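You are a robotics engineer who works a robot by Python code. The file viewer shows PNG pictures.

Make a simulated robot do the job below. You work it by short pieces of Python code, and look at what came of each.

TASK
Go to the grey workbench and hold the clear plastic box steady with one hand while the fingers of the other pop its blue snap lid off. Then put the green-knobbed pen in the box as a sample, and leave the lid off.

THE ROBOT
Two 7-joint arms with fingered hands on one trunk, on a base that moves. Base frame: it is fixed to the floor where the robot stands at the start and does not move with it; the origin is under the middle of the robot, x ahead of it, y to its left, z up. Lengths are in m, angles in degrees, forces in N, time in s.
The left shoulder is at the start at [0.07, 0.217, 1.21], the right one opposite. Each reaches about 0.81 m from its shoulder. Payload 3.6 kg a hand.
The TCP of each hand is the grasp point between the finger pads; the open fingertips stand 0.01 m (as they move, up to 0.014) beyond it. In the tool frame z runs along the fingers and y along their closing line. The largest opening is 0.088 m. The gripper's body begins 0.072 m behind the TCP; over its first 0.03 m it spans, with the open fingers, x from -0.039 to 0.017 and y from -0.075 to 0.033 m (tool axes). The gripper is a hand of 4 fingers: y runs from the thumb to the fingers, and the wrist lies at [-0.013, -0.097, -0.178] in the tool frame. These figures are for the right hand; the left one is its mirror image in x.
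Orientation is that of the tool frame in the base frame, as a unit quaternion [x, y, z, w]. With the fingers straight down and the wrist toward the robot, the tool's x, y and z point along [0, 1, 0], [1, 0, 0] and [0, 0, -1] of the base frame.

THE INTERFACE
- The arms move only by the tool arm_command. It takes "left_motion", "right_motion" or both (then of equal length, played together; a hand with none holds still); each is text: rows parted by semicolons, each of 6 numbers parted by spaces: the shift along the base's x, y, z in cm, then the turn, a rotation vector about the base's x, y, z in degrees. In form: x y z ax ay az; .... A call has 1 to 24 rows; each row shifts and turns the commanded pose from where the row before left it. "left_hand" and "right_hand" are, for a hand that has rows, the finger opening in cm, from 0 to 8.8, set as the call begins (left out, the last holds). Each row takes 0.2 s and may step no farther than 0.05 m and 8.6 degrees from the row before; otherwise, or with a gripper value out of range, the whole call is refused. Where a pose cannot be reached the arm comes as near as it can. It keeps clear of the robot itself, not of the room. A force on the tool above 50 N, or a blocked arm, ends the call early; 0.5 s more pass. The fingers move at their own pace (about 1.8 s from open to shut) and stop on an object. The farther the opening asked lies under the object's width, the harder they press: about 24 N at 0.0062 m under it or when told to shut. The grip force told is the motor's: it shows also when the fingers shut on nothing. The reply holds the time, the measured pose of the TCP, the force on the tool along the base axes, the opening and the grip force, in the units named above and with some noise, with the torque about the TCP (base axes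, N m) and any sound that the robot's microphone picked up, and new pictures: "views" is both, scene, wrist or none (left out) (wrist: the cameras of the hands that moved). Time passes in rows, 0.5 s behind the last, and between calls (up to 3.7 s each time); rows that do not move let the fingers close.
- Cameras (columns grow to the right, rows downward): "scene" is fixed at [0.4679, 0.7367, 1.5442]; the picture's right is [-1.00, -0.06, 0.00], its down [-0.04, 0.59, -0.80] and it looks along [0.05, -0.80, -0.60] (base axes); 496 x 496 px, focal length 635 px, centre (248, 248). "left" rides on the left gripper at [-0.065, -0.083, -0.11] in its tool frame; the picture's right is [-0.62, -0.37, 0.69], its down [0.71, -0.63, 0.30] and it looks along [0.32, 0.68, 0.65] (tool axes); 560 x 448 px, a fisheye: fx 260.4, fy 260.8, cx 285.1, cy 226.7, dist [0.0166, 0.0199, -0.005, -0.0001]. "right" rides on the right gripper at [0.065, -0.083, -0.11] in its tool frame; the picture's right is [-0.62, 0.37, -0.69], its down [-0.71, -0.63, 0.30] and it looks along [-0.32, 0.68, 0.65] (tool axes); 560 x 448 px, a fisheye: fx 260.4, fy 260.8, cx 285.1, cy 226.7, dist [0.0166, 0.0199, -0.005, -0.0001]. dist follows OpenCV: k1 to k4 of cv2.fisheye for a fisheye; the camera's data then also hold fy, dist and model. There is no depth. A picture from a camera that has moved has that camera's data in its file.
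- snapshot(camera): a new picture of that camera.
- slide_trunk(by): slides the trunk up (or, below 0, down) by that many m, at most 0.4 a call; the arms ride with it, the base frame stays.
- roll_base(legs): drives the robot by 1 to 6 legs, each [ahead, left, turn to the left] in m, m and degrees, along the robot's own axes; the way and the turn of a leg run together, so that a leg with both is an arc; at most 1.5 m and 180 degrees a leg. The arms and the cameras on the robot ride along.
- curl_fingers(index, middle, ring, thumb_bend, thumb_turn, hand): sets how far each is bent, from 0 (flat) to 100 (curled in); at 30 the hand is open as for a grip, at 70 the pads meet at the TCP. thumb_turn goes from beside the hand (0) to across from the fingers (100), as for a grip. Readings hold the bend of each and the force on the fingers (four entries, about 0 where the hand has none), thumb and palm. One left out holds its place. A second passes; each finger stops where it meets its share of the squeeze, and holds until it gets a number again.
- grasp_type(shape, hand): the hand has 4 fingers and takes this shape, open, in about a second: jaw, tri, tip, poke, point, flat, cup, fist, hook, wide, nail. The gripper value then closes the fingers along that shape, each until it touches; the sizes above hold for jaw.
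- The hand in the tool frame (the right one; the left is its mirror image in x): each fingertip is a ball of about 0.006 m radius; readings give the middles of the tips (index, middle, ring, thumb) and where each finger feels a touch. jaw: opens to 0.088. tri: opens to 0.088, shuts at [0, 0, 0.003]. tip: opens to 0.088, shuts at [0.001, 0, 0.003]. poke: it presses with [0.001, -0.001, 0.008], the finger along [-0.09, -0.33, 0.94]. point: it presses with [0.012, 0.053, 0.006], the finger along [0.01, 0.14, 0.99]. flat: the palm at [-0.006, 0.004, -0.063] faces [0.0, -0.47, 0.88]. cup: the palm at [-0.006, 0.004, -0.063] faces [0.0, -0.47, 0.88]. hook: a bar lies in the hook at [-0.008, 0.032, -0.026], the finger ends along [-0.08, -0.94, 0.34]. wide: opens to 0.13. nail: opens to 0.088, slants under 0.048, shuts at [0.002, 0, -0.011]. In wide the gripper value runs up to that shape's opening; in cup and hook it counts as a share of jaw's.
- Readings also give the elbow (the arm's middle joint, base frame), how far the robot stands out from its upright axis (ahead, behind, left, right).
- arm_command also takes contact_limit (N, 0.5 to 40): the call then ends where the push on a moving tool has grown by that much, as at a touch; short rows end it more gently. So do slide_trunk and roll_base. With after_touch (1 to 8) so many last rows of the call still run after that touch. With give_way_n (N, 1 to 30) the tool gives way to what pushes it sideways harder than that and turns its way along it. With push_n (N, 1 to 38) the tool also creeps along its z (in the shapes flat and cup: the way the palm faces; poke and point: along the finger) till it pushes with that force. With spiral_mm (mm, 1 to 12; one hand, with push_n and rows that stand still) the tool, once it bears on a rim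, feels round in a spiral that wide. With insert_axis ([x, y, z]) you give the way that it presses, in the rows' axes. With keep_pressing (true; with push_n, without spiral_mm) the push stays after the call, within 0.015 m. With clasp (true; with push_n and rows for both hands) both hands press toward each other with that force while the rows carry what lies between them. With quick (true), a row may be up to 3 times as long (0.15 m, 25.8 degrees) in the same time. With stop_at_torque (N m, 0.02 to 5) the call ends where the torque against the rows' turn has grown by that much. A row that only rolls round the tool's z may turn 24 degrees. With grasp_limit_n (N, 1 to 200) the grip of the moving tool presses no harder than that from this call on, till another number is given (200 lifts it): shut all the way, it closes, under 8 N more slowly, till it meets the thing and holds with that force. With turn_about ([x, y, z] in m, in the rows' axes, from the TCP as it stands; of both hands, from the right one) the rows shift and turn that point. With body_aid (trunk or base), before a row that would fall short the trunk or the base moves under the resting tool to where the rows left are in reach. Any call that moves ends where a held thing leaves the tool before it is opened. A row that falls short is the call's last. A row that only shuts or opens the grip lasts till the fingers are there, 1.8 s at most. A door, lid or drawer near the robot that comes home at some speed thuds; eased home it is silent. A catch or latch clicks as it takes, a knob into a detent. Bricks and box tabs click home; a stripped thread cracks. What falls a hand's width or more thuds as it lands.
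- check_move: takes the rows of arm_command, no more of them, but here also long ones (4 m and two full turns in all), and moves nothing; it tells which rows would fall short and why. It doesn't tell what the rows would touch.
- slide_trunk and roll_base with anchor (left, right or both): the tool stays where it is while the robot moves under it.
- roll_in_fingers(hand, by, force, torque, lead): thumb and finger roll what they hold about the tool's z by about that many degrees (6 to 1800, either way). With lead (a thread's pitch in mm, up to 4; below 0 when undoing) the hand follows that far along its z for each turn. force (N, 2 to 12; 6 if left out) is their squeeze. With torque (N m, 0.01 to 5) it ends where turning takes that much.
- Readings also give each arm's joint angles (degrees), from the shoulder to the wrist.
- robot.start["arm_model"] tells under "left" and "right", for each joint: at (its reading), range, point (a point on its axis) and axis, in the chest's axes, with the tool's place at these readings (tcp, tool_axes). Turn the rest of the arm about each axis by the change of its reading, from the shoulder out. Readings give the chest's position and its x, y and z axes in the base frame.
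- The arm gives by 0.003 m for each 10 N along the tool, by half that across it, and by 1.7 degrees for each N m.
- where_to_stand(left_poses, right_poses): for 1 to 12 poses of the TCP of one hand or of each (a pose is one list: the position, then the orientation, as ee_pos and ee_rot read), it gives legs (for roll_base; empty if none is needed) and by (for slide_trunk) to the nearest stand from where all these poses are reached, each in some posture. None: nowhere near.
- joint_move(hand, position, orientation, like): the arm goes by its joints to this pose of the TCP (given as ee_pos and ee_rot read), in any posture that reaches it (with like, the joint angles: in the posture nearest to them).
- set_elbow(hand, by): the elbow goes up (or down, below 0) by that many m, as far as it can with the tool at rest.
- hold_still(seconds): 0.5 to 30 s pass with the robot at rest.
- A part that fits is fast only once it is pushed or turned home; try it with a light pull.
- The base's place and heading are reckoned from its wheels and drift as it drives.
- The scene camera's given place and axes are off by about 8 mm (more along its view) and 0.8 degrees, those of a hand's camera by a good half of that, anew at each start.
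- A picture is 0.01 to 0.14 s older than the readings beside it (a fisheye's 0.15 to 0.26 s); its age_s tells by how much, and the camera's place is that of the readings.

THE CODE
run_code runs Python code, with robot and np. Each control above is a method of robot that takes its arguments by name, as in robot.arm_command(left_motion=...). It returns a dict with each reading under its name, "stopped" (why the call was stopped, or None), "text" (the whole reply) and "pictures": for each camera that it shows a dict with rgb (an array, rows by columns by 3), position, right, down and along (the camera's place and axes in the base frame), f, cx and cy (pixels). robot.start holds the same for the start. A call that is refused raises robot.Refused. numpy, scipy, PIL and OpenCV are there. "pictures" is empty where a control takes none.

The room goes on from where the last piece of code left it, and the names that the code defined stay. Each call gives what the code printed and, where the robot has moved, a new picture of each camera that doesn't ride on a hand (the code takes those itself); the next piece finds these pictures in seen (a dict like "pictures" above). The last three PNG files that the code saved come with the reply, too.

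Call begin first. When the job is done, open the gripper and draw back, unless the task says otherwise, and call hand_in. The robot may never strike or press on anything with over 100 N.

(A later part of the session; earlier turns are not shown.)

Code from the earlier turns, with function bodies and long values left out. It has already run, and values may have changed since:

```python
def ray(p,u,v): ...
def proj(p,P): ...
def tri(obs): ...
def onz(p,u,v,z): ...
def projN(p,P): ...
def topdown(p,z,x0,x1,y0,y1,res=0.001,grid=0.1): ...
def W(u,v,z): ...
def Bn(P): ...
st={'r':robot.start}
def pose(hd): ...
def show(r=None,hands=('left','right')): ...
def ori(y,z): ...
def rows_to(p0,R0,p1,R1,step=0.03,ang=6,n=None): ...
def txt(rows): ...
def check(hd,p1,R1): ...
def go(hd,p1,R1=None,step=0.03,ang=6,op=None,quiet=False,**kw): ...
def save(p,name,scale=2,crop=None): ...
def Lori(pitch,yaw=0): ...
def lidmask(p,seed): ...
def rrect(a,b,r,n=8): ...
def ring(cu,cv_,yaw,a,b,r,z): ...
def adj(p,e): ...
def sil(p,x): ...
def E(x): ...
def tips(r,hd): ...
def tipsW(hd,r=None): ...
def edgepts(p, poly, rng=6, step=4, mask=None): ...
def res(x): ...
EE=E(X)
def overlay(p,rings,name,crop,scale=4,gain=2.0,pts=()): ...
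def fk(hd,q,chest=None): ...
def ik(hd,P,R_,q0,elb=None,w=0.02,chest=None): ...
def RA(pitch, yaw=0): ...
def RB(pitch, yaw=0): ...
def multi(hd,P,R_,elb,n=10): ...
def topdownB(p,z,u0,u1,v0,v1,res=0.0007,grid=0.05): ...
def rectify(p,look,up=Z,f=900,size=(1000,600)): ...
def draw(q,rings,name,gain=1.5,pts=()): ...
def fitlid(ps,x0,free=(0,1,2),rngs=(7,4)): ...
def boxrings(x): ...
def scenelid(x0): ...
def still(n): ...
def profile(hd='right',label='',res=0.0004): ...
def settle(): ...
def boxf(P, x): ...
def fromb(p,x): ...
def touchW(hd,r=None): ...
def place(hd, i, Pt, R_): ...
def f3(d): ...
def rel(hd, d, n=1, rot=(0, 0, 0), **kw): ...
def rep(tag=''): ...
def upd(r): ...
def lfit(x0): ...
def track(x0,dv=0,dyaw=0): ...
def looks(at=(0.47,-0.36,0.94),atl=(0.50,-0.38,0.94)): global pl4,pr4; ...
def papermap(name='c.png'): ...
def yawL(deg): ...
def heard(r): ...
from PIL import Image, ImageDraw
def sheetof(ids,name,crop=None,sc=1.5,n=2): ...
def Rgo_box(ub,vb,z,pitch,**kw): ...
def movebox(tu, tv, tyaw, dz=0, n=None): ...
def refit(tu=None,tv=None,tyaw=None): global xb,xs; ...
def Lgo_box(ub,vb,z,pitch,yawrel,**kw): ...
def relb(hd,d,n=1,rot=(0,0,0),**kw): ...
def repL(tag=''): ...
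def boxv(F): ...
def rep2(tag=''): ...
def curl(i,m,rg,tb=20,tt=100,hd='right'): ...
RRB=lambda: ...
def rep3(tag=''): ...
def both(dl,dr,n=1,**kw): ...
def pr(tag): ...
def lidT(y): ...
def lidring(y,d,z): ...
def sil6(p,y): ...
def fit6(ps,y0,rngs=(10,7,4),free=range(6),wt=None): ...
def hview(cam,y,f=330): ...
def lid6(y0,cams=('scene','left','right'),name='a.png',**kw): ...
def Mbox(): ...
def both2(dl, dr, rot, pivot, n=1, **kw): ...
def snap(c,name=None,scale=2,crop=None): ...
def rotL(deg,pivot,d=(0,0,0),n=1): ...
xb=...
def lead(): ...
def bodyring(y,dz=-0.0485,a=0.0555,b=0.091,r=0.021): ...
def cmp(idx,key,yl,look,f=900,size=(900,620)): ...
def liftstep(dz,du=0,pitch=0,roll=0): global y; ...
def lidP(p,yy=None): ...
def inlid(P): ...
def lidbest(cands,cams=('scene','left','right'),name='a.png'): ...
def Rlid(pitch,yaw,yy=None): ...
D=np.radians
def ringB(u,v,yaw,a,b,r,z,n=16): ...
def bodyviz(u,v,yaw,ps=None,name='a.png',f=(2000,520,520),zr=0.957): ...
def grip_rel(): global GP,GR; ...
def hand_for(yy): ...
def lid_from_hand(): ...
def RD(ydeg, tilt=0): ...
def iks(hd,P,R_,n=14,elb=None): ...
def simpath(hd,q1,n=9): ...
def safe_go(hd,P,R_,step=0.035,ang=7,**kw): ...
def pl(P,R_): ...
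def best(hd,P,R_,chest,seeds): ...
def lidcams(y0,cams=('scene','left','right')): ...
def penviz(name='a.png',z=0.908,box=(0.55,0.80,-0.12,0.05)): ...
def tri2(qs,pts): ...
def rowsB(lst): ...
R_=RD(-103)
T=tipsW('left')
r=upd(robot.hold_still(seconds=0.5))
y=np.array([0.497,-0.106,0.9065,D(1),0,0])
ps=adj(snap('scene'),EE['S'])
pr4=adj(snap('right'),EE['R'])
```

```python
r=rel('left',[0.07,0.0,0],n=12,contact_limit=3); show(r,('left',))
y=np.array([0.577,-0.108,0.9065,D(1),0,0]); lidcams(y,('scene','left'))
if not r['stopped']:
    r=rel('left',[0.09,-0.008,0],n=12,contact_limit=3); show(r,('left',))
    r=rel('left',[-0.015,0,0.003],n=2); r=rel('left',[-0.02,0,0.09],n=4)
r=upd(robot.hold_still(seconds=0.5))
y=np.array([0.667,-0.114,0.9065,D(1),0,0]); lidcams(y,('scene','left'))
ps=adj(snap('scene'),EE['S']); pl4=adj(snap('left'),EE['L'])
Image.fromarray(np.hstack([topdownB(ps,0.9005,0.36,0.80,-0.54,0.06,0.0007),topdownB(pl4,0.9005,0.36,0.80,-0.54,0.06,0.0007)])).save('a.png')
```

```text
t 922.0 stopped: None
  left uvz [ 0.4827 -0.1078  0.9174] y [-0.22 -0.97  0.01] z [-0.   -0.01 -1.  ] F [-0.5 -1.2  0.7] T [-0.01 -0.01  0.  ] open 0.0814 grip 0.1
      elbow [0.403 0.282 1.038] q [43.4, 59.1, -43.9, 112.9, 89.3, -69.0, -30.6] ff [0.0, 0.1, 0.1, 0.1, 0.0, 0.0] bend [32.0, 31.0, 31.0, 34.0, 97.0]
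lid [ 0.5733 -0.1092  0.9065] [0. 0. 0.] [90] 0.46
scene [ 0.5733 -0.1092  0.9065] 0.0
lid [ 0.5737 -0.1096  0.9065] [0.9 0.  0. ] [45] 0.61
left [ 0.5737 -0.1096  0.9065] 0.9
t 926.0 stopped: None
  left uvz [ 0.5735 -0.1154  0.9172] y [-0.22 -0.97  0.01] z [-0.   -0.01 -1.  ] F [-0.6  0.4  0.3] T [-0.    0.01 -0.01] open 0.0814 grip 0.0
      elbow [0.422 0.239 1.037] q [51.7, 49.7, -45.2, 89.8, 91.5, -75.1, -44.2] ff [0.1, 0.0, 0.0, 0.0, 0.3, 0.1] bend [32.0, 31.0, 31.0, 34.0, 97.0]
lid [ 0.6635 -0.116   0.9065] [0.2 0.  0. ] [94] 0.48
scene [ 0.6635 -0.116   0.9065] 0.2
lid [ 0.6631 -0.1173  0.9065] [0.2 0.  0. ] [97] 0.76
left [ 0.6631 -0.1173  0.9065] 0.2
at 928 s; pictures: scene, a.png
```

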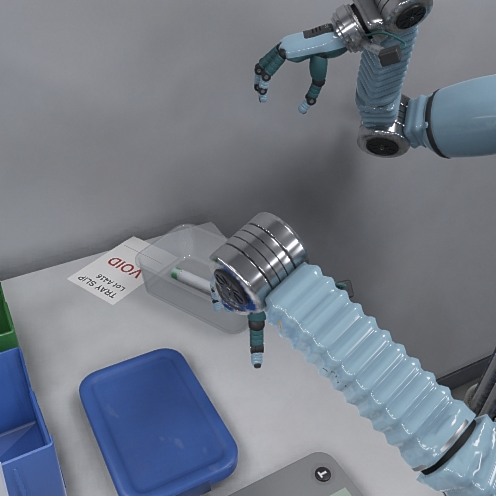

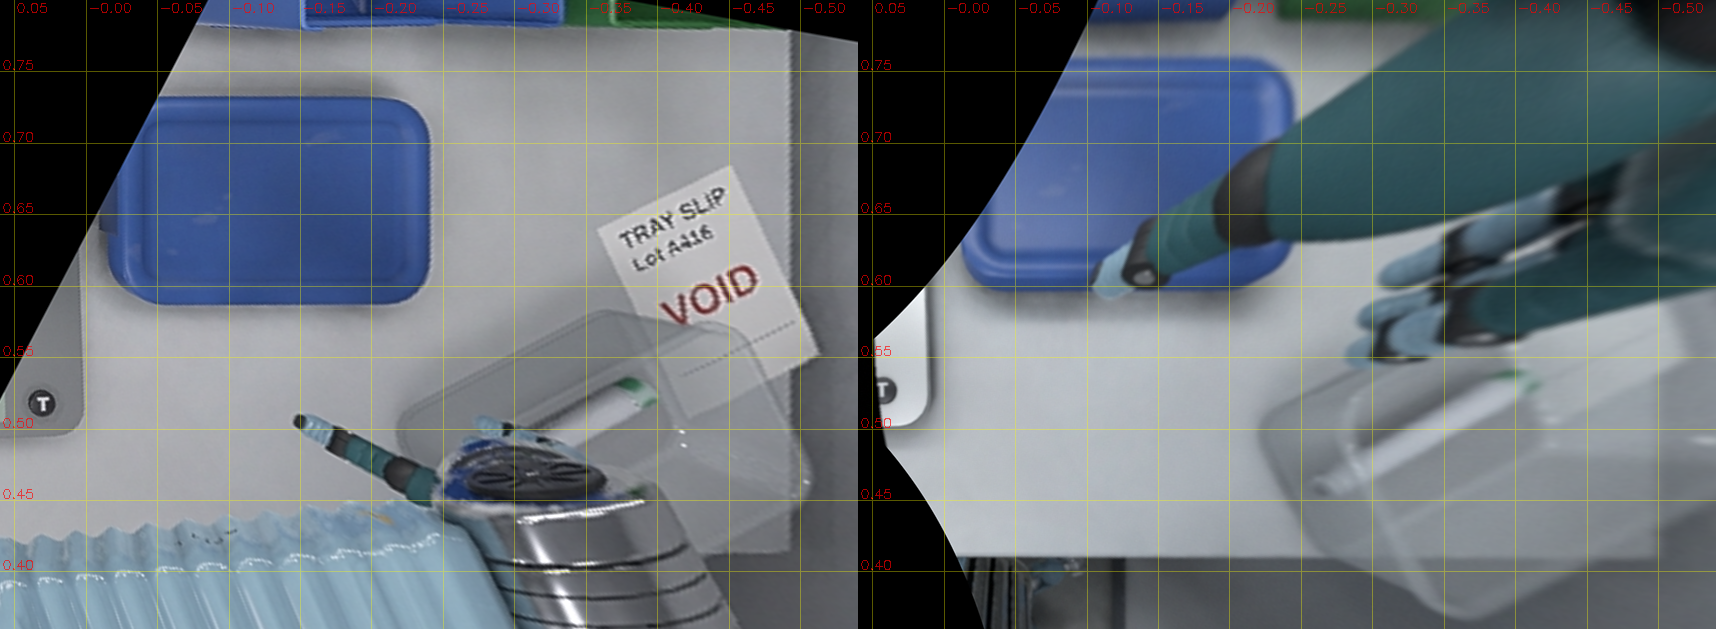

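```python
xb[:3]=[0.497,-0.315,D(26)]
Pw=fromb([-0.005,0.094,0.985],xb); print(Pw)
r=safe_go('left',W(*np.ravel(Pw)),RD(-64),step=0.03,ang=6,op=4.4)
r=upd(robot.hold_still(seconds=0.8)); print(boxf(tipsW('left'),xb).round(4))
ps_=bodyviz(0.497,-0.315,26,f=(2000,520,800))
```

```text
[ 0.4513 -0.2327  0.985 ]
every row is in reach
left fingertips at the last pose, as now bent (base frame): [[0.543, 0.007, 0.981], [0.552, 0.019, 0.981], [0.559, 0.03, 0.984], [0.465, 0.063, 0.983]]
t 930.4 stopped: None
  left uvz [ 0.4503 -0.2325  0.9834] y [ 0.44 -0.9  -0.  ] z [-0.  0. -1.] F [-0.3  0.7 -0.1] T [ 0.02 -0.05  0.01] open 0.044 grip 0.1
      elbow [0.437 0.162 1.045] q [62.8, 35.9, -57.1, 113.0, 54.7, -81.5, 32.5] ff [0.0, 0.1, 0.0, 0.1, 0.0, 0.0] bend [50.0, 50.0, 50.0, 50.0, 100.0]
[[-0.0109  0.0658  0.9801]
 [ 0.0019  0.065   0.9803]
 [ 0.0162  0.0637  0.9828]
 [-0.0064  0.1216  0.9803]]
at 931 s; pictures: scene, a.png
```

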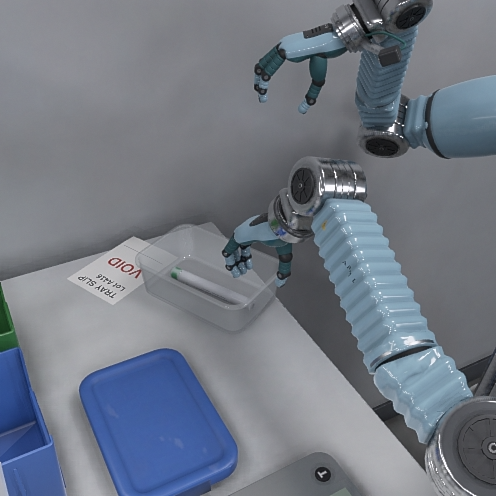

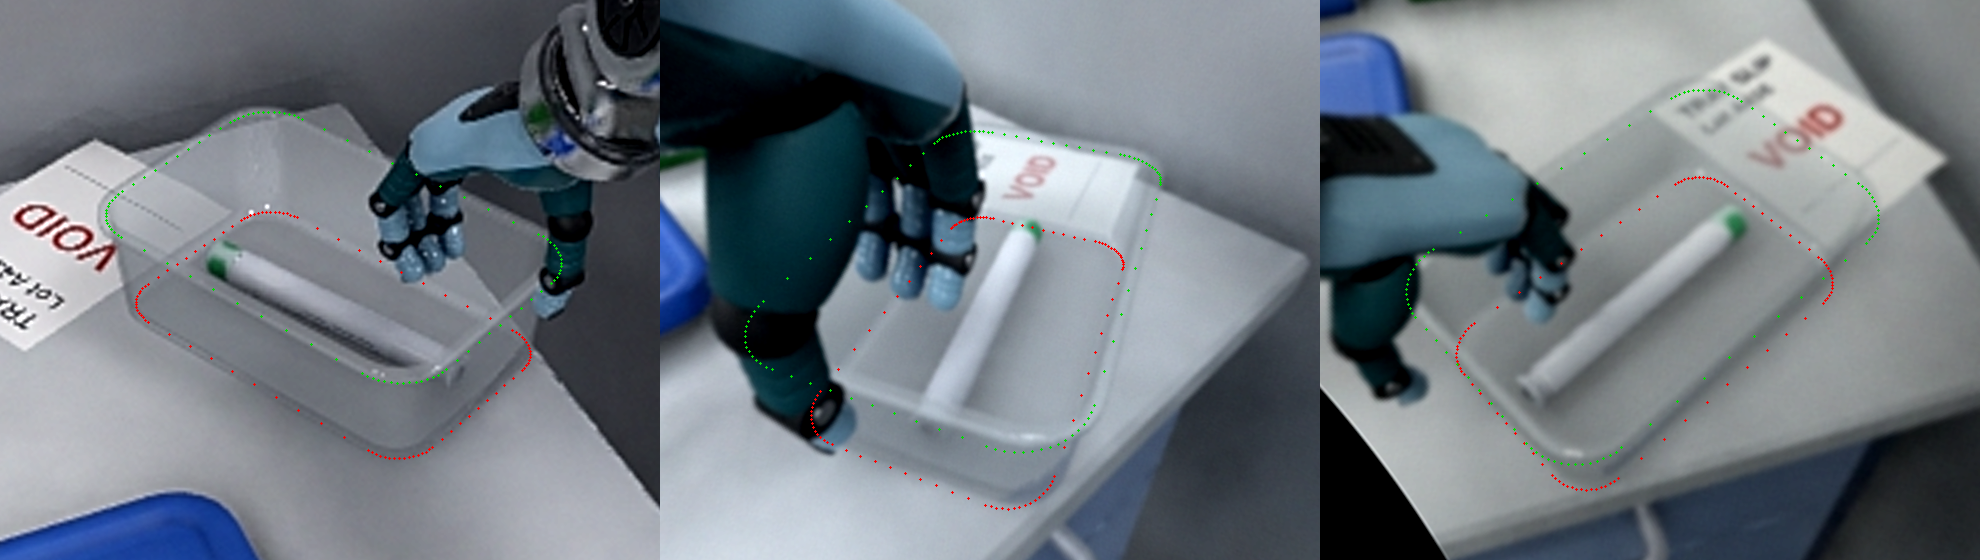

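```python
r=relb('left',[0,-0.001,-0.042],n=7,contact_limit=3); print(boxf(tipsW('left'),xb).round(4),r['left_finger forces'])
r=upd(robot.arm_command(left_motion=still(7),left_hand=0,grasp_limit_n=9)); show(r,('left',)); print(boxf(tipsW('left'),xb).round(4))
r=upd(robot.hold_still(seconds=0.5)); print(r['left_mean force'])
ps_=bodyviz(0.497,-0.315,26,f=(2000,420,800))
```

```text
[[-0.0104  0.0649  0.9386]
 [ 0.0024  0.0641  0.9389]
 [ 0.0167  0.0628  0.9413]
 [-0.006   0.1207  0.9388]] [0.0, 0.1, 0.0, 0.0, 0.0, 0.1]
t 936.2 stopped: None
  left uvz [ 0.451  -0.2343  0.9417] y [ 0.43 -0.9  -0.  ] z [-0.01  0.   -1.  ] F [-1.1 -0.3 -0.3] T [-0.06 -0.02 -0.04] open 0.0002 grip 8.8
      elbow [0.432 0.168 1.026] q [58.4, 36.8, -59.4, 112.8, 50.5, -76.7, 32.3] ff [5.6, 1.9, 1.1, 0.0, 8.6, 0.1] bend [70.0, 71.0, 71.0, 69.0, 100.0]
   left_touch [[-0.0048, -0.0004, 0.0043], [0.0094, 0.0005, 0.0028], [0.0229, -0.0014, 0.0], [0.0003, -0.0027, 0.0019]]
[[-0.0099  0.0888  0.9381]
 [ 0.0029  0.0881  0.9387]
 [ 0.0174  0.0886  0.9418]
 [-0.0063  0.0998  0.9398]]
[0.07, -0.48, 0.19]
at 937 s; pictures: scene, a.png
```

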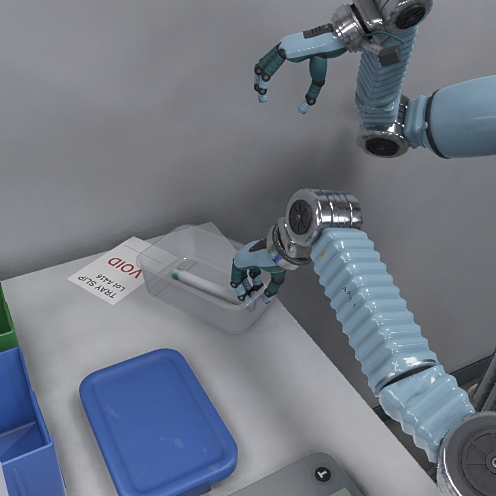

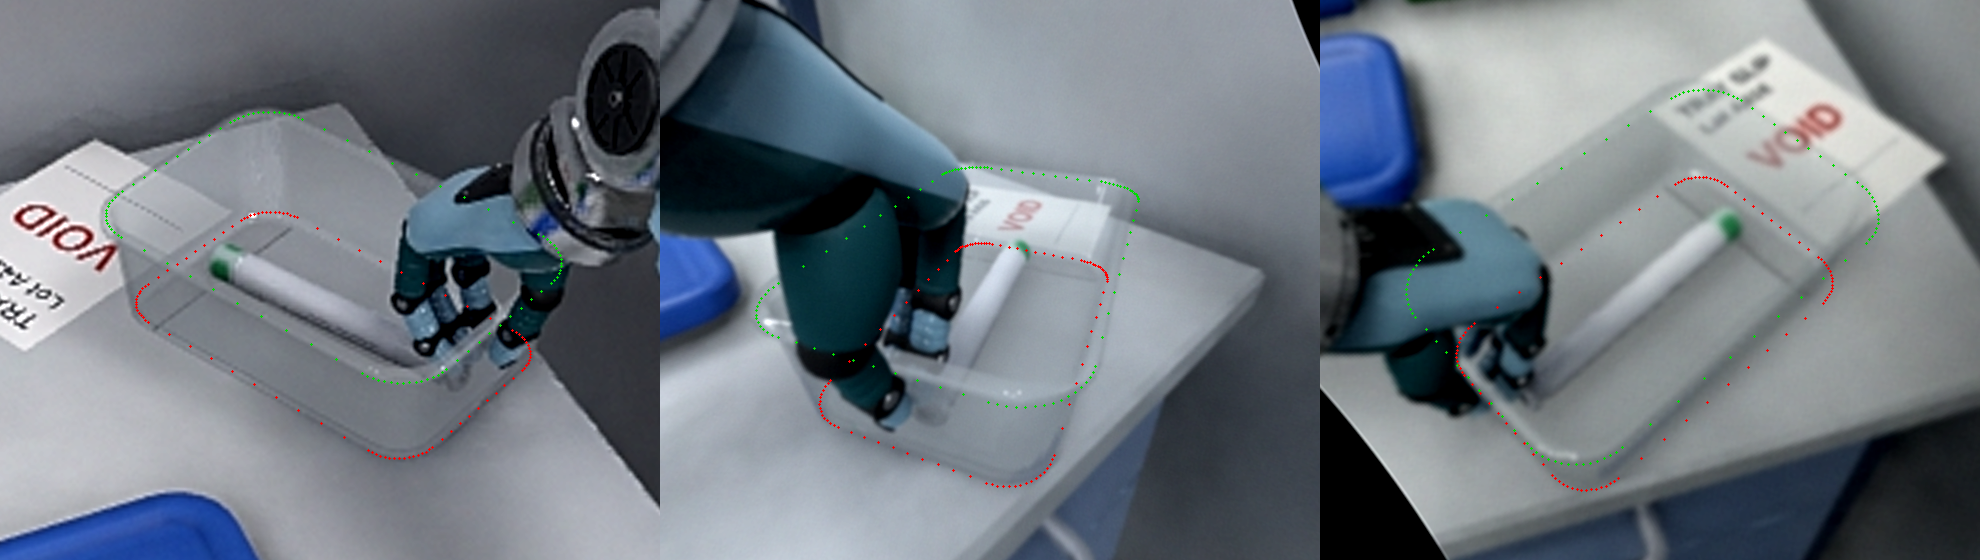

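```python
P,R_=pose('left'); C0=W(0.496,-0.3135,P[2])
r=rel('left',[0.027,0.0325,0],n=14,rot=(0,0,-26),turn_about=[float(x) for x in C0-P],contact_limit=5); show(r,('left',))
r=upd(robot.hold_still(seconds=0.5)); print(r['left_mean force'])
ps_=bodyviz(0.523,-0.281,0,f=(2000,420,800))
```

```text
t 940.4 stopped: None
  left uvz [ 0.5167 -0.1887  0.943 ] y [-0. -1. -0.] z [ 0.  0. -1.] F [ 0.2  0.2 -0.2] T [-0.06 -0.01 -0.02] open 0.0 grip 9.0
      elbow [0.433 0.209 1.043] q [58.7, 44.8, -54.0, 100.5, 78.3, -69.7, -13.2] ff [6.1, 1.4, 0.6, 0.0, 8.4, 0.0] bend [70.0, 71.0, 71.0, 69.0, 100.0]
   left_touch [[-0.0036, 0.0011, 0.0042], [0.0099, -0.0008, 0.0027], [0.0221, -0.0023, 0.0003], [-0.0003, -0.0027, 0.0015]]
[0.14, 0.09, -0.06]
at 941 s; pictures: scene, a.png
```

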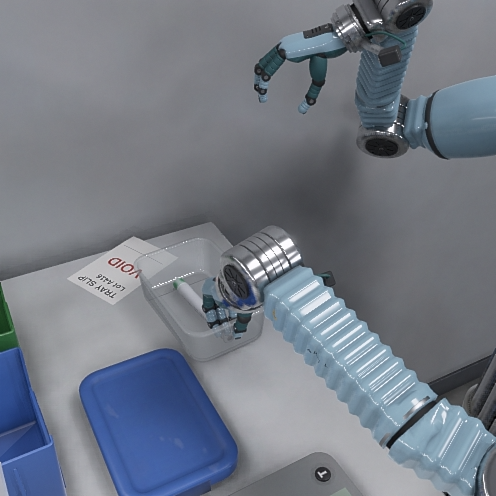

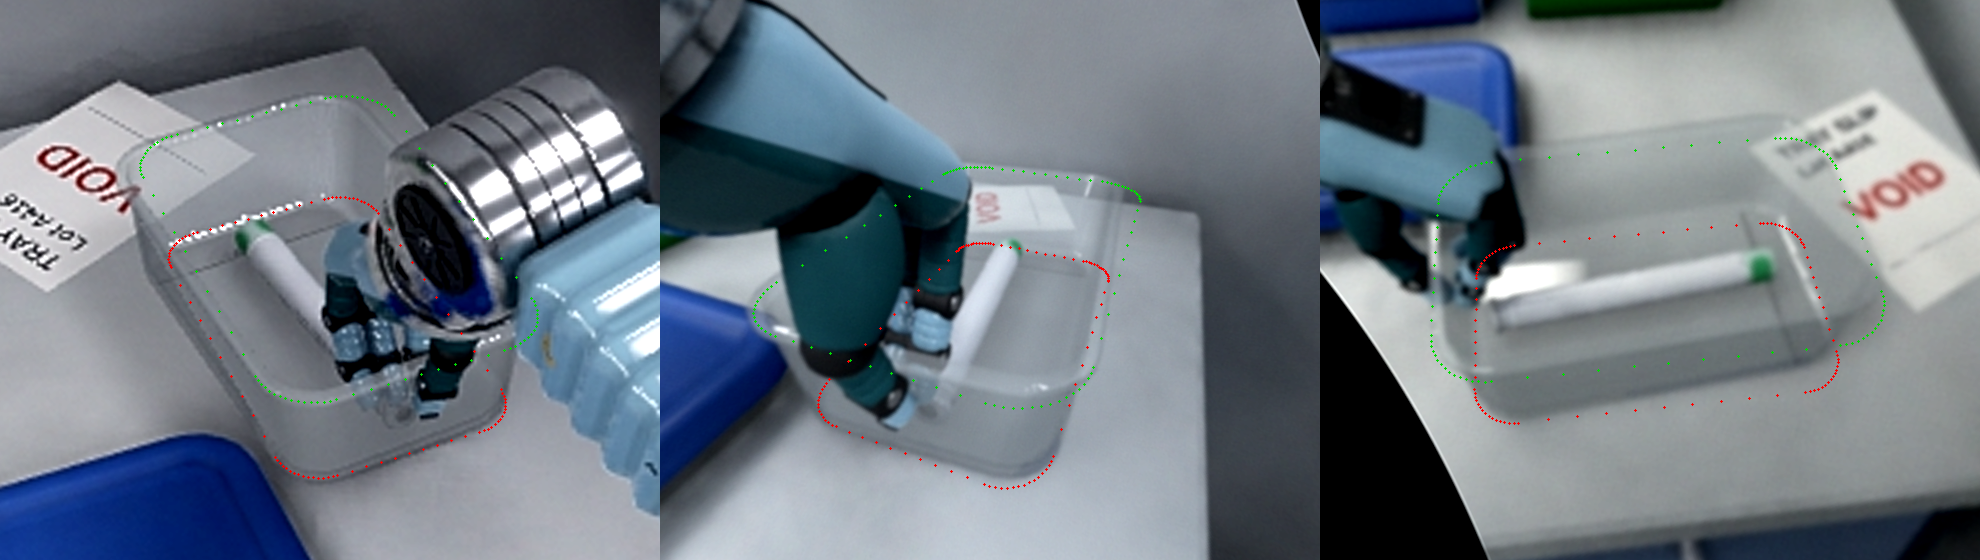

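```python
r=rel('left',[0,0,0],n=4,rot=(0,0,-4))
r=upd(robot.arm_command(left_motion=still(6),left_hand=4.2)); show(r,('left',))
r=rel('left',[0,0,0.04],n=6,contact_limit=3); r=rel('left',[0,0.02,0.05],n=3)
r=upd(robot.hold_still(seconds=0.5))
ps_=bodyviz(0.523,-0.281,0,f=(2000,600,800))
Image.fromarray(np.hstack([topdownB(p,0.9005,0.40,0.72,-0.56,-0.30,0.0004,grid=0.02) for p in ps_])).save('c.png')
```

```text
t 944.9 stopped: None
  left uvz [ 0.5165 -0.1903  0.9427] y [-0.07 -1.   -0.  ] z [-0.  0. -1.] F [ 0.1  0.8 -0.4] T [ 0.02  0.03 -0.02] open 0.0401 grip 0.1
      elbow [0.433 0.205 1.039] q [58.8, 44.0, -53.6, 98.7, 81.2, -70.7, -18.4] ff [0.0, 0.0, 0.0, 0.0, 0.0, 0.0] bend [51.0, 51.0, 51.0, 52.0, 100.0]
at 949 s; pictures: scene, a.png, c.png
```

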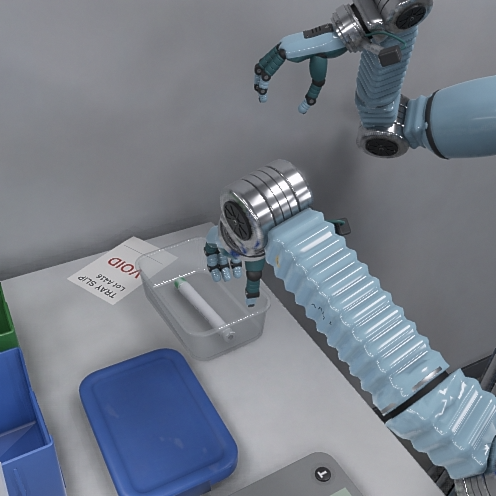

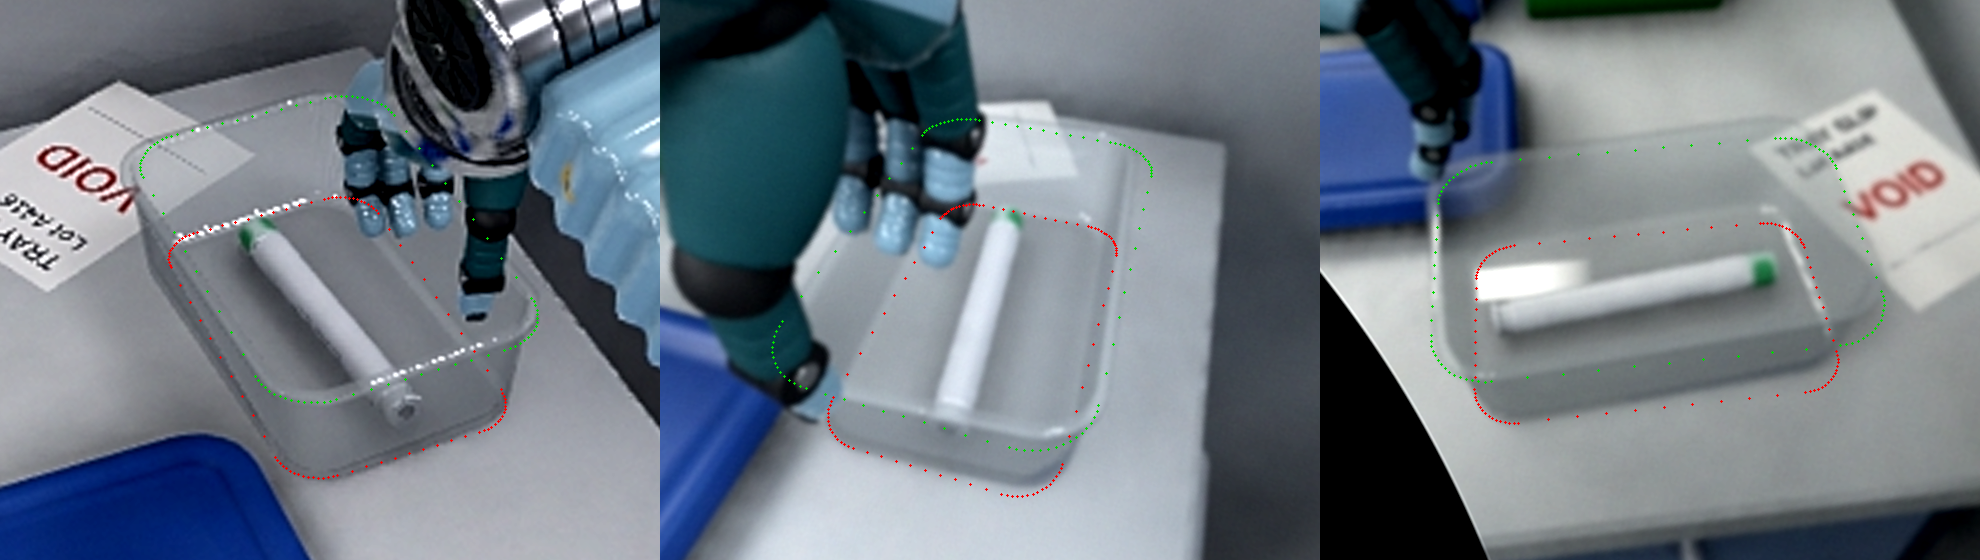

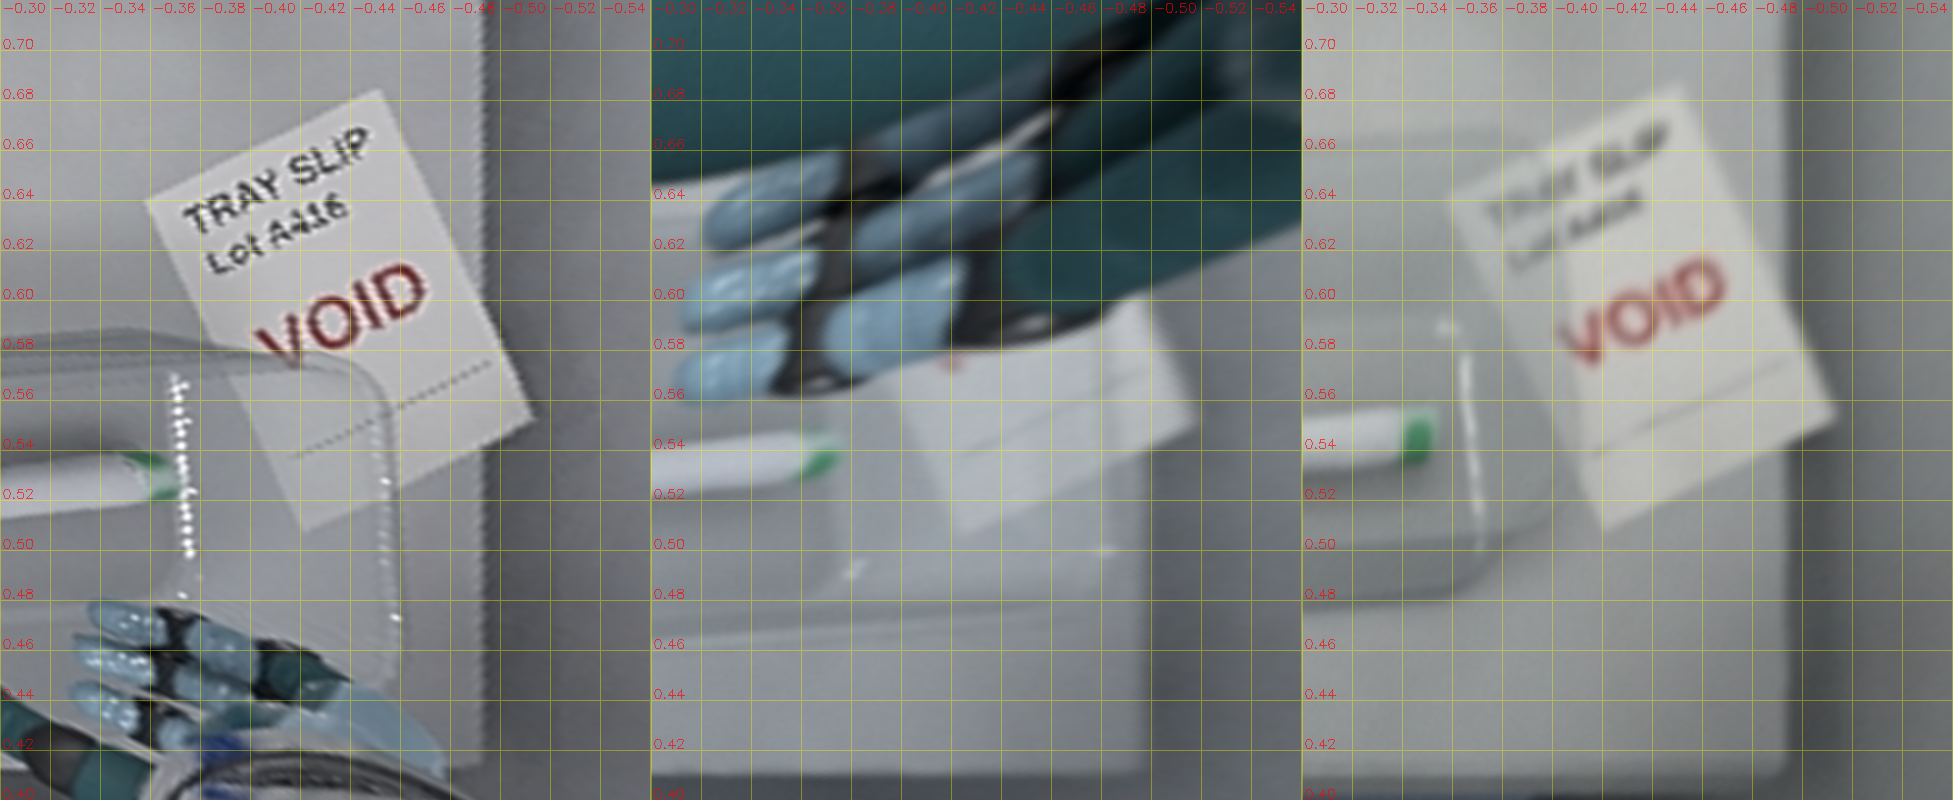

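```python
r=safe_go('left',W(0.50,-0.05,1.06),RD(-80,15),op=8.0)
q0=np.array(st['r']['right_joint angles']); print(q0)
for P,R_ in ((W(0.45,-0.38,1.08),RD(-15,10)),(W(0.596,-0.436,0.99),RD(-3,0)),(W(0.596,-0.436,0.91),RD(-3,0)),(W(0.552,-0.432,0.91),RD(-26,0))):
    q,e,a,pts=ik('right',P,R_,q0,elb=(1,-0.38)); q0=q; print(q.round(0),round(e,4),round(a,1),'elbow',Bn(pts[3]).round(3),'fore',Bn(pts[4]).round(3),'wr',Bn(pts[5]).round(3),Bn(pts[6]).round(3))
check('right',W(0.596,-0.436,0.99),RD(-3,0));
```

```text
every row is in reach
left fingertips at the last pose, as now bent (base frame): [[0.468, 0.195, 1.064], [0.479, 0.204, 1.064], [0.489, 0.214, 1.067], [0.437, 0.237, 1.051]]
t 949.8 stopped: None
  left uvz [ 0.4998 -0.05    1.0606] y [ 0.17 -0.95  0.26] z [ 0.05 -0.26 -0.96] F [-0.2  0.1 -0.1] T [-0.03  0.01 -0.02] open 0.0804 grip 0.0
      elbow [0.351 0.377 1.144] q [44.2, 89.2, -31.3, 126.5, 108.6, -49.6, -14.4] ff [0.0, 0.0, 0.0, 0.1, 0.1, 0.0] bend [33.0, 34.0, 34.0, 33.0, 98.0]
[  61.6   27.3  -24.9  126.4   33.8 -115.1   39.4]
[  51.   13.  -21.  105.   25. -100.   15.] 0.0 0.0 elbow [ 0.119 -0.38   0.989] fore [ 0.199 -0.385  1.06 ] wr [ 0.325 -0.36   1.238] [ 0.364 -0.37   1.201]
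[ 92.   7. -88.  30.  93. -56.  -7.] 0.0001 0.0 elbow [ 0.184 -0.367  1.151] fore [ 0.282 -0.411  1.156] wr [ 0.498 -0.443  1.168] [ 0.532 -0.445  1.124]
[ 86.   7. -93.  29.  96. -48.  -8.] 0.0001 0.0 elbow [ 0.186 -0.364  1.117] fore [ 0.283 -0.409  1.108] wr [ 0.498 -0.443  1.088] [ 0.532 -0.445  1.044]
[ 111.   10. -142.   62.  106.  -32.   47.] 0.0 0.0 elbow [ 0.162 -0.38   1.215] fore [ 0.264 -0.401  1.187] wr [ 0.459 -0.401  1.088] [ 0.489 -0.415  1.044]
every row is in reach
right fingertips at the last pose, as now bent (base frame): [[0.76, -0.041, 0.987], [0.766, -0.053, 0.987], [0.773, -0.066, 0.99], [0.71, -0.074, 0.989]]
at 950 s; pictures: scene
```

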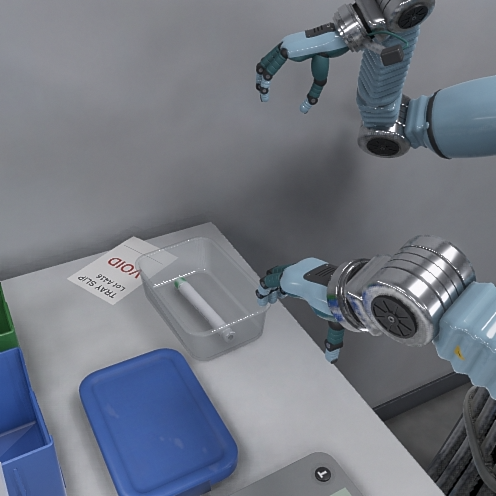

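```python
def stepR(P,R_,**kw):
    r=go('right',P,R_,step=0.025,ang=5,quiet=True,**kw); e=Bn(np.array(r['right_elbow'])); p,_,pts=fk('right',np.array(r['right_joint angles']))
    print(Bn(pose('right')[0]).round(3),'elbow',e.round(3),'wrist',Bn(pts[5]).round(3),r['right_joint angles'],[l for l in r['text'].split('\n') if 'reach' in l])
    return e[1]>-0.445 and not r['stopped']
ok=stepR(W(0.41,-0.345,1.12),RD(-22,14),op=8.8,grasp_limit_n=200)
if ok: ok=stepR(W(0.48,-0.36,1.07),RD(-17,10))
if ok: ok=stepR(W(0.55,-0.40,1.03),RD(-12,4))
if ok: ok=stepR(W(0.594,-0.432,1.0),RD(-10,0),contact_limit=4)
r=upd(robot.hold_still(seconds=0.5)); print(tipsW('right').round(4), r['right_fingertips'])
def pmap(name='c.png'):
    ps=[adj(snap('scene'),EE['S']),adj(snap('right'),EE['R'])]
    Image.fromarray(np.hstack([topdownB(p,0.9005,0.42,0.72,-0.56,-0.30,0.0004,grid=0.02) for p in ps])).save(name)
pmap()
```

```text
[ 0.41  -0.345  1.122] elbow [ 0.092 -0.44   1.046] wrist [ 0.278 -0.305  1.27 ] [62.5, 28.5, -35.7, 117.3, 36.8, -102.3, 40.6] []
[ 0.483 -0.359  1.068] elbow [ 0.111 -0.42   1.037] wrist [ 0.358 -0.334  1.226] [62.3, 23.1, -40.6, 99.7, 35.9, -89.9, 31.5] []
[ 0.548 -0.401  1.032] elbow [ 0.146 -0.395  1.059] wrist [ 0.438 -0.39   1.201] [68.7, 14.9, -41.9, 71.6, 40.3, -80.1, 16.0] []
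[ 0.594 -0.433  0.998] elbow [ 0.187 -0.359  1.1  ] wrist [ 0.494 -0.43   1.175] [77.8, 4.0, -41.6, 39.2, 43.2, -69.7, 1.2] []
[[ 0.6431 -0.4371  0.9964]
 [ 0.6418 -0.4499  0.9943]
 [ 0.6388 -0.4642  0.9977]
 [ 0.5441 -0.4241  0.9963]] [[0.0046, 0.0496, 0.0018], [-0.0083, 0.0506, 0.0038], [-0.0229, 0.0501, 0.0003], [-0.0001, -0.0502, 0.0013]]
at 958 s; pictures: scene, c.png
```

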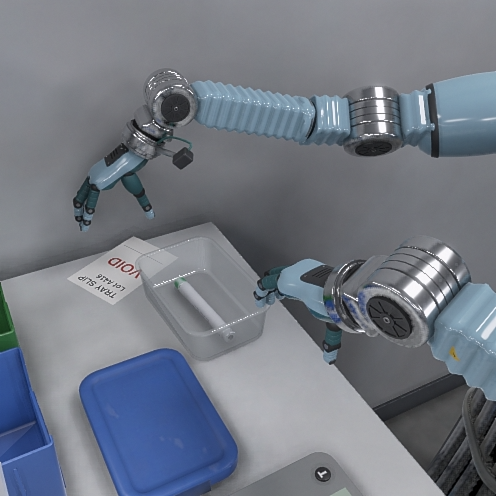

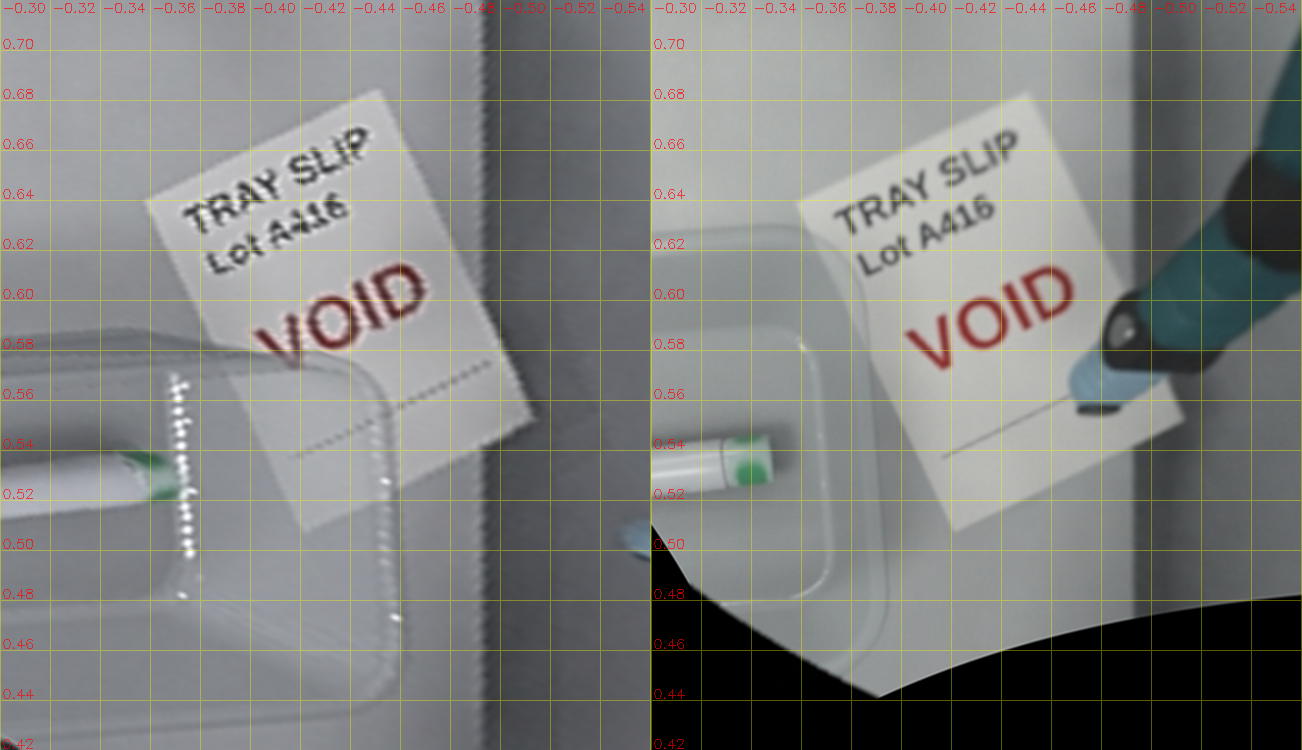

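```python
r=go('right',W(0.594,-0.434,0.925),RD(-10,-1.5),step=0.012,quiet=True,contact_limit=4); print(tipsW('right').round(4))
r=rel('right',[0,0,-0.018],n=7,contact_limit=2.2); print(tipsW('right').round(4))
r=upd(robot.arm_command(right_motion=still(5),push_n=3)); show(r,('right',)); print(tipsW('right').round(4),r['right_fingertips'])
```

```text
[[ 0.6433 -0.4384  0.9214]
 [ 0.642  -0.4513  0.9194]
 [ 0.6391 -0.4656  0.9229]
 [ 0.5442 -0.4259  0.9244]]
STOP: stopped in row 7 (right hand): the force on the tool changed by as much as was asked; the commanded pose now lies on the row's line, as far along as the tool got
[[ 0.644  -0.4373  0.9078]
 [ 0.6416 -0.4513  0.9067]
 [ 0.6398 -0.4645  0.9093]
 [ 0.5449 -0.4248  0.9109]]
t 965.1 stopped: None
  right uvz [ 0.5944 -0.4335  0.9104] y [ 0.98 -0.17 -0.02] z [-0.02  0.   -1.  ] F [-1.7  0.6  3.9] T [-0.04 -0.15  0.01] open 0.0829 grip 0.0
      elbow [ 0.188 -0.348  1.076] q [72.1, 1.6, -42.3, 32.7, 41.5, -61.1, -1.7] ff [0.1, 0.0, 0.0, 0.0, 0.0, 0.0] bend [30.0, 30.0, 30.0, 34.0, 97.0]
[[ 0.644  -0.4376  0.9074]
 [ 0.6416 -0.4516  0.9064]
 [ 0.6397 -0.4648  0.909 ]
 [ 0.5439 -0.4239  0.9113]] [[0.0046, 0.0496, 0.0018], [-0.0096, 0.0497, 0.0029], [-0.0229, 0.0501, 0.0003], [0.0007, -0.0514, 0.0003]]
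at 965 s; pictures: scene
```

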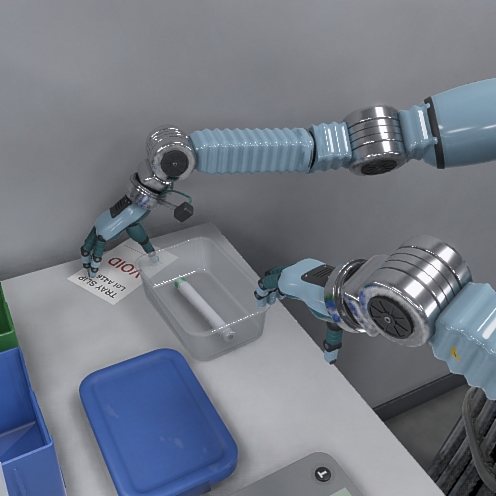

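```python
ax=np.array([-0.174,-0.985,0])
r=rel('right',[0,0,0],n=5,rot=ax*2.4,push_n=3); print(r['right_finger forces'],r['right_wrist_force'],tipsW('right')[:,2].round(4),r.get('right_touch'))
for k in range(3):
    ff=r['right_finger forces']
    if ff[4]>0.8 and max(ff[:3])>0.8: break
    r=rel('right',[0,0,0],n=3,rot=ax*(0.4 if ff[4]<=0.8 else -0.3),push_n=3.5); print(r['right_finger forces'],r['right_wrist_force'],tipsW('right')[:,2].round(4),r.get('right_touch'))
print(r['right_fingertips'])
pmap()
```

```text
[0.0, 0.0, 0.0, 0.1, 0.1, 0.0] [-0.5, -0.3, 1.4] [0.9079 0.9057 0.9094 0.9078] None
[0.0, 0.0, 0.1, 0.0, 0.0, 0.1] [0.4, 0.2, 2.9] [0.9077 0.9065 0.9093 0.9071] None
[0.1, 0.1, 0.1, 0.1, 0.0, 0.0] [0.3, -0.4, 4.4] [0.9083 0.9071 0.9099 0.9075] None
[0.0, 0.0, 0.1, 0.0, 0.2, 0.0] [-0.3, 1.0, 3.6] [0.9082 0.9063 0.9099 0.906 ] None
[[0.0046, 0.0496, 0.0018], [-0.0105, 0.049, 0.0038], [-0.0229, 0.0501, 0.0003], [-0.0005, -0.0466, 0.0013]]
at 971 s; pictures: scene, c.png
```

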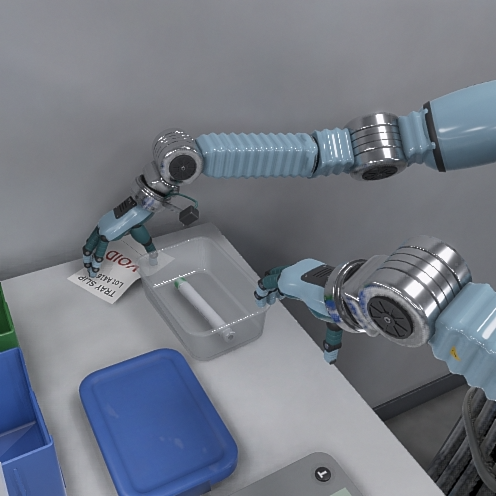

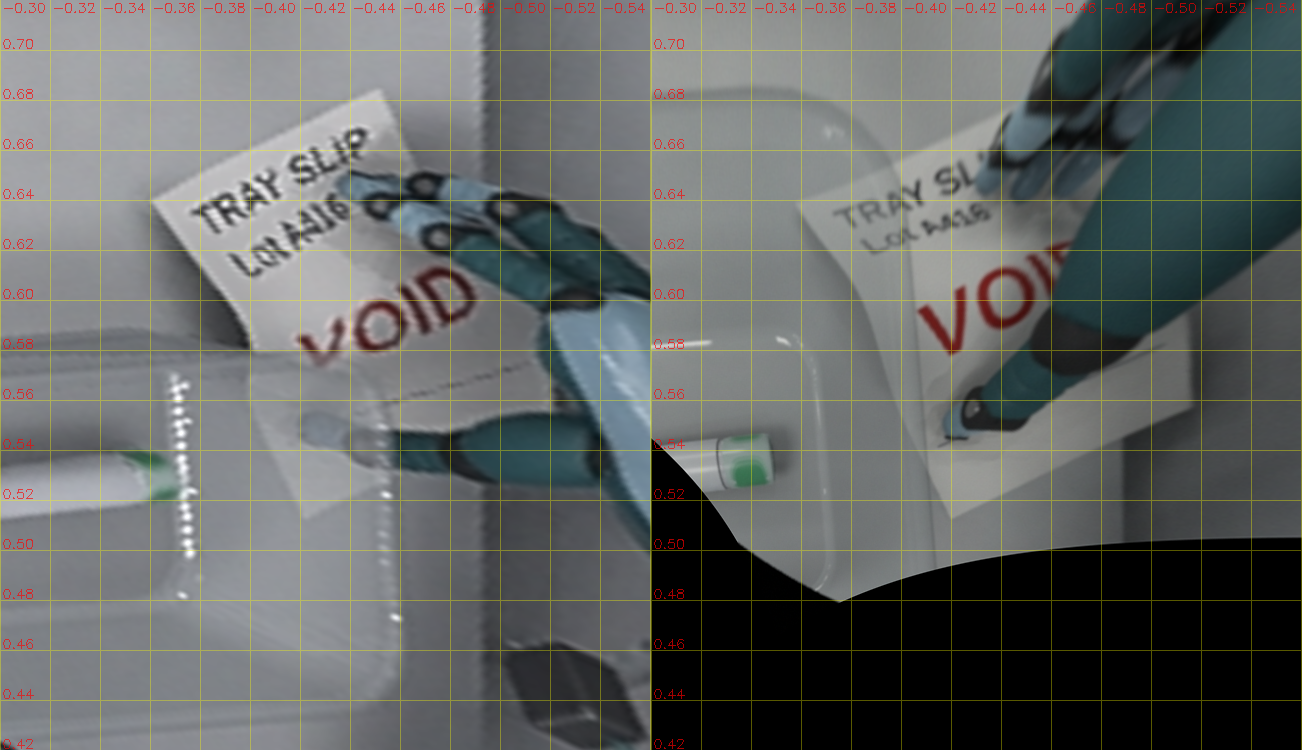

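```python
r=rel('right',[-0.022,0.001,0],n=8,rot=(0,0,-11),push_n=3); show(r,('right',)); print(tipsW('right').round(4))
r=upd(robot.hold_still(seconds=0.5)); pmap()
```

```text
t 975.0 stopped: None
  right uvz [ 0.5732 -0.4317  0.9092] y [ 0.93 -0.36  0.03] z [ 0.03 -0.02 -1.  ] F [ 1.2 -0.6  4.7] T [ 0.06  0.17 -0.02] open 0.08 grip 0.1
      elbow [ 0.155 -0.376  1.032] q [62.8, 9.8, -44.0, 55.6, 31.2, -66.5, 19.4] ff [0.0, 0.1, 0.0, 0.0, 0.2, 0.0] bend [30.0, 30.0, 30.0, 37.0, 98.0]
[[ 0.6212 -0.4452  0.9089]
 [ 0.6163 -0.458   0.9077]
 [ 0.6118 -0.471   0.9106]
 [ 0.5314 -0.4154  0.9059]]
at 977 s; pictures: scene, c.png
```

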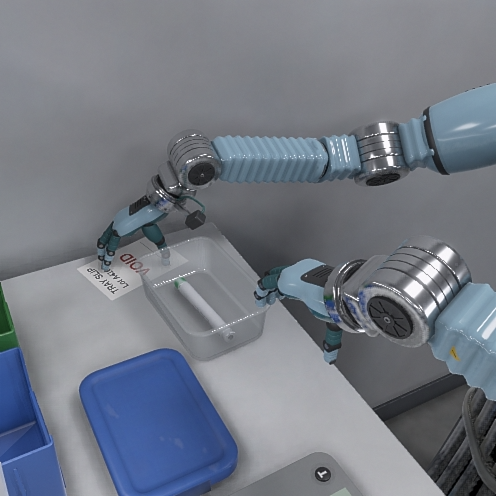

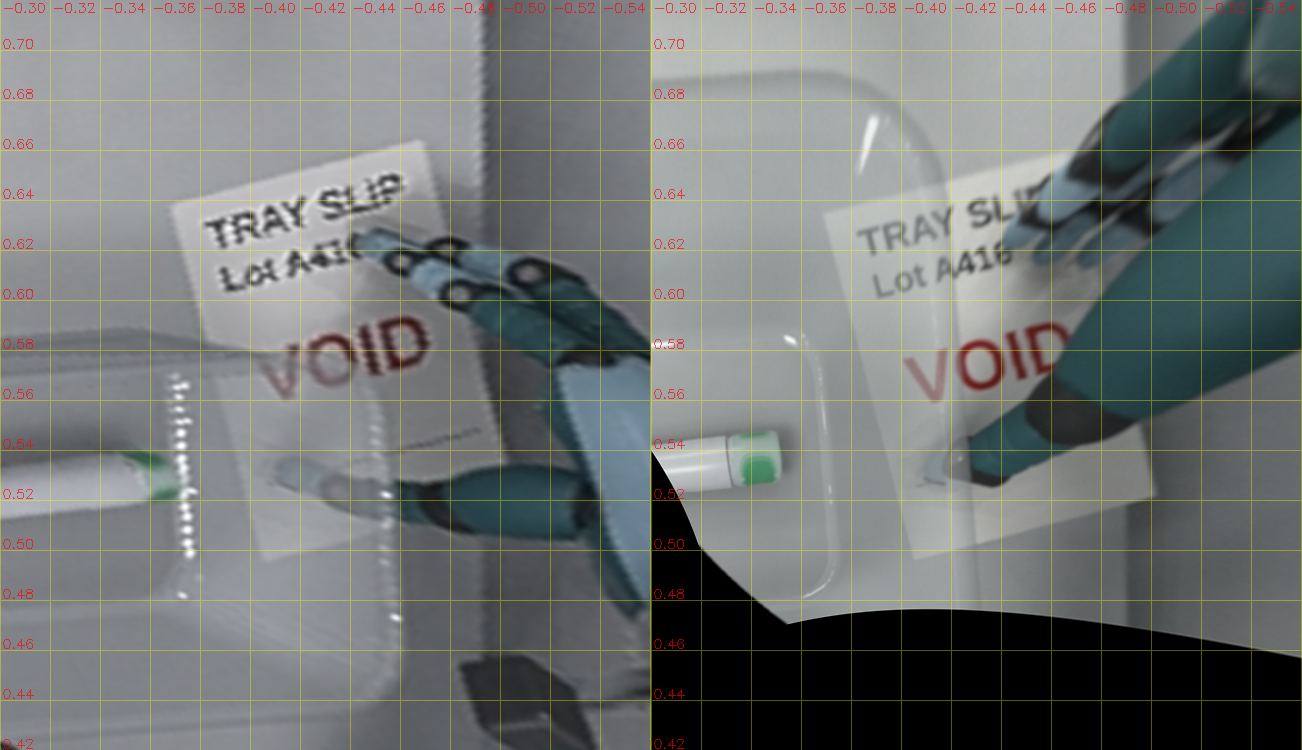

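```python
r=rel('right',[-0.031,0.001,0],n=10,rot=(0,0,-9.5),push_n=3); show(r,('right',)); print(tipsW('right').round(4))
r=rel('right',[0,0,0.02],n=5); r=rel('right',[0,0,0.07],n=5); show(r,('right',))
r=upd(robot.hold_still(seconds=1.0)); pmap()
```

```text
t 981.7 stopped: None
  right uvz [ 0.5417 -0.432   0.9091] y [ 0.86 -0.51  0.03] z [ 0.02 -0.02 -1.  ] F [0.4 0.5 3.7] T [ 0.08  0.17 -0.01] open 0.078 grip 0.0
      elbow [ 0.132 -0.384  1.01 ] q [57.6, 14.5, -44.1, 68.6, 24.7, -74.1, 32.8] ff [0.1, 0.1, 0.1, 0.0, 0.2, 0.1] bend [30.0, 30.0, 30.0, 38.0, 97.0]
[[ 0.5869 -0.4531  0.9086]
 [ 0.58   -0.465   0.9074]
 [ 0.5733 -0.4771  0.9102]
 [ 0.5023 -0.4078  0.9072]]
t 985.0 stopped: None
  right uvz [ 0.5428 -0.4317  0.9966] y [ 0.86 -0.5   0.03] z [ 0.03 -0.02 -1.  ] F [ 0.1 -0.3 -0.3] T [-0.01  0.01 -0.04] open 0.0858 grip 0.1
      elbow [ 0.147 -0.393  1.043] q [65.5, 13.2, -41.0, 69.6, 27.3, -83.5, 30.3] ff [0.0, 0.1, 0.0, 0.0, 0.1, 0.0] bend [30.0, 30.0, 30.0, 32.0, 97.0]
at 986 s; pictures: scene, c.png
```

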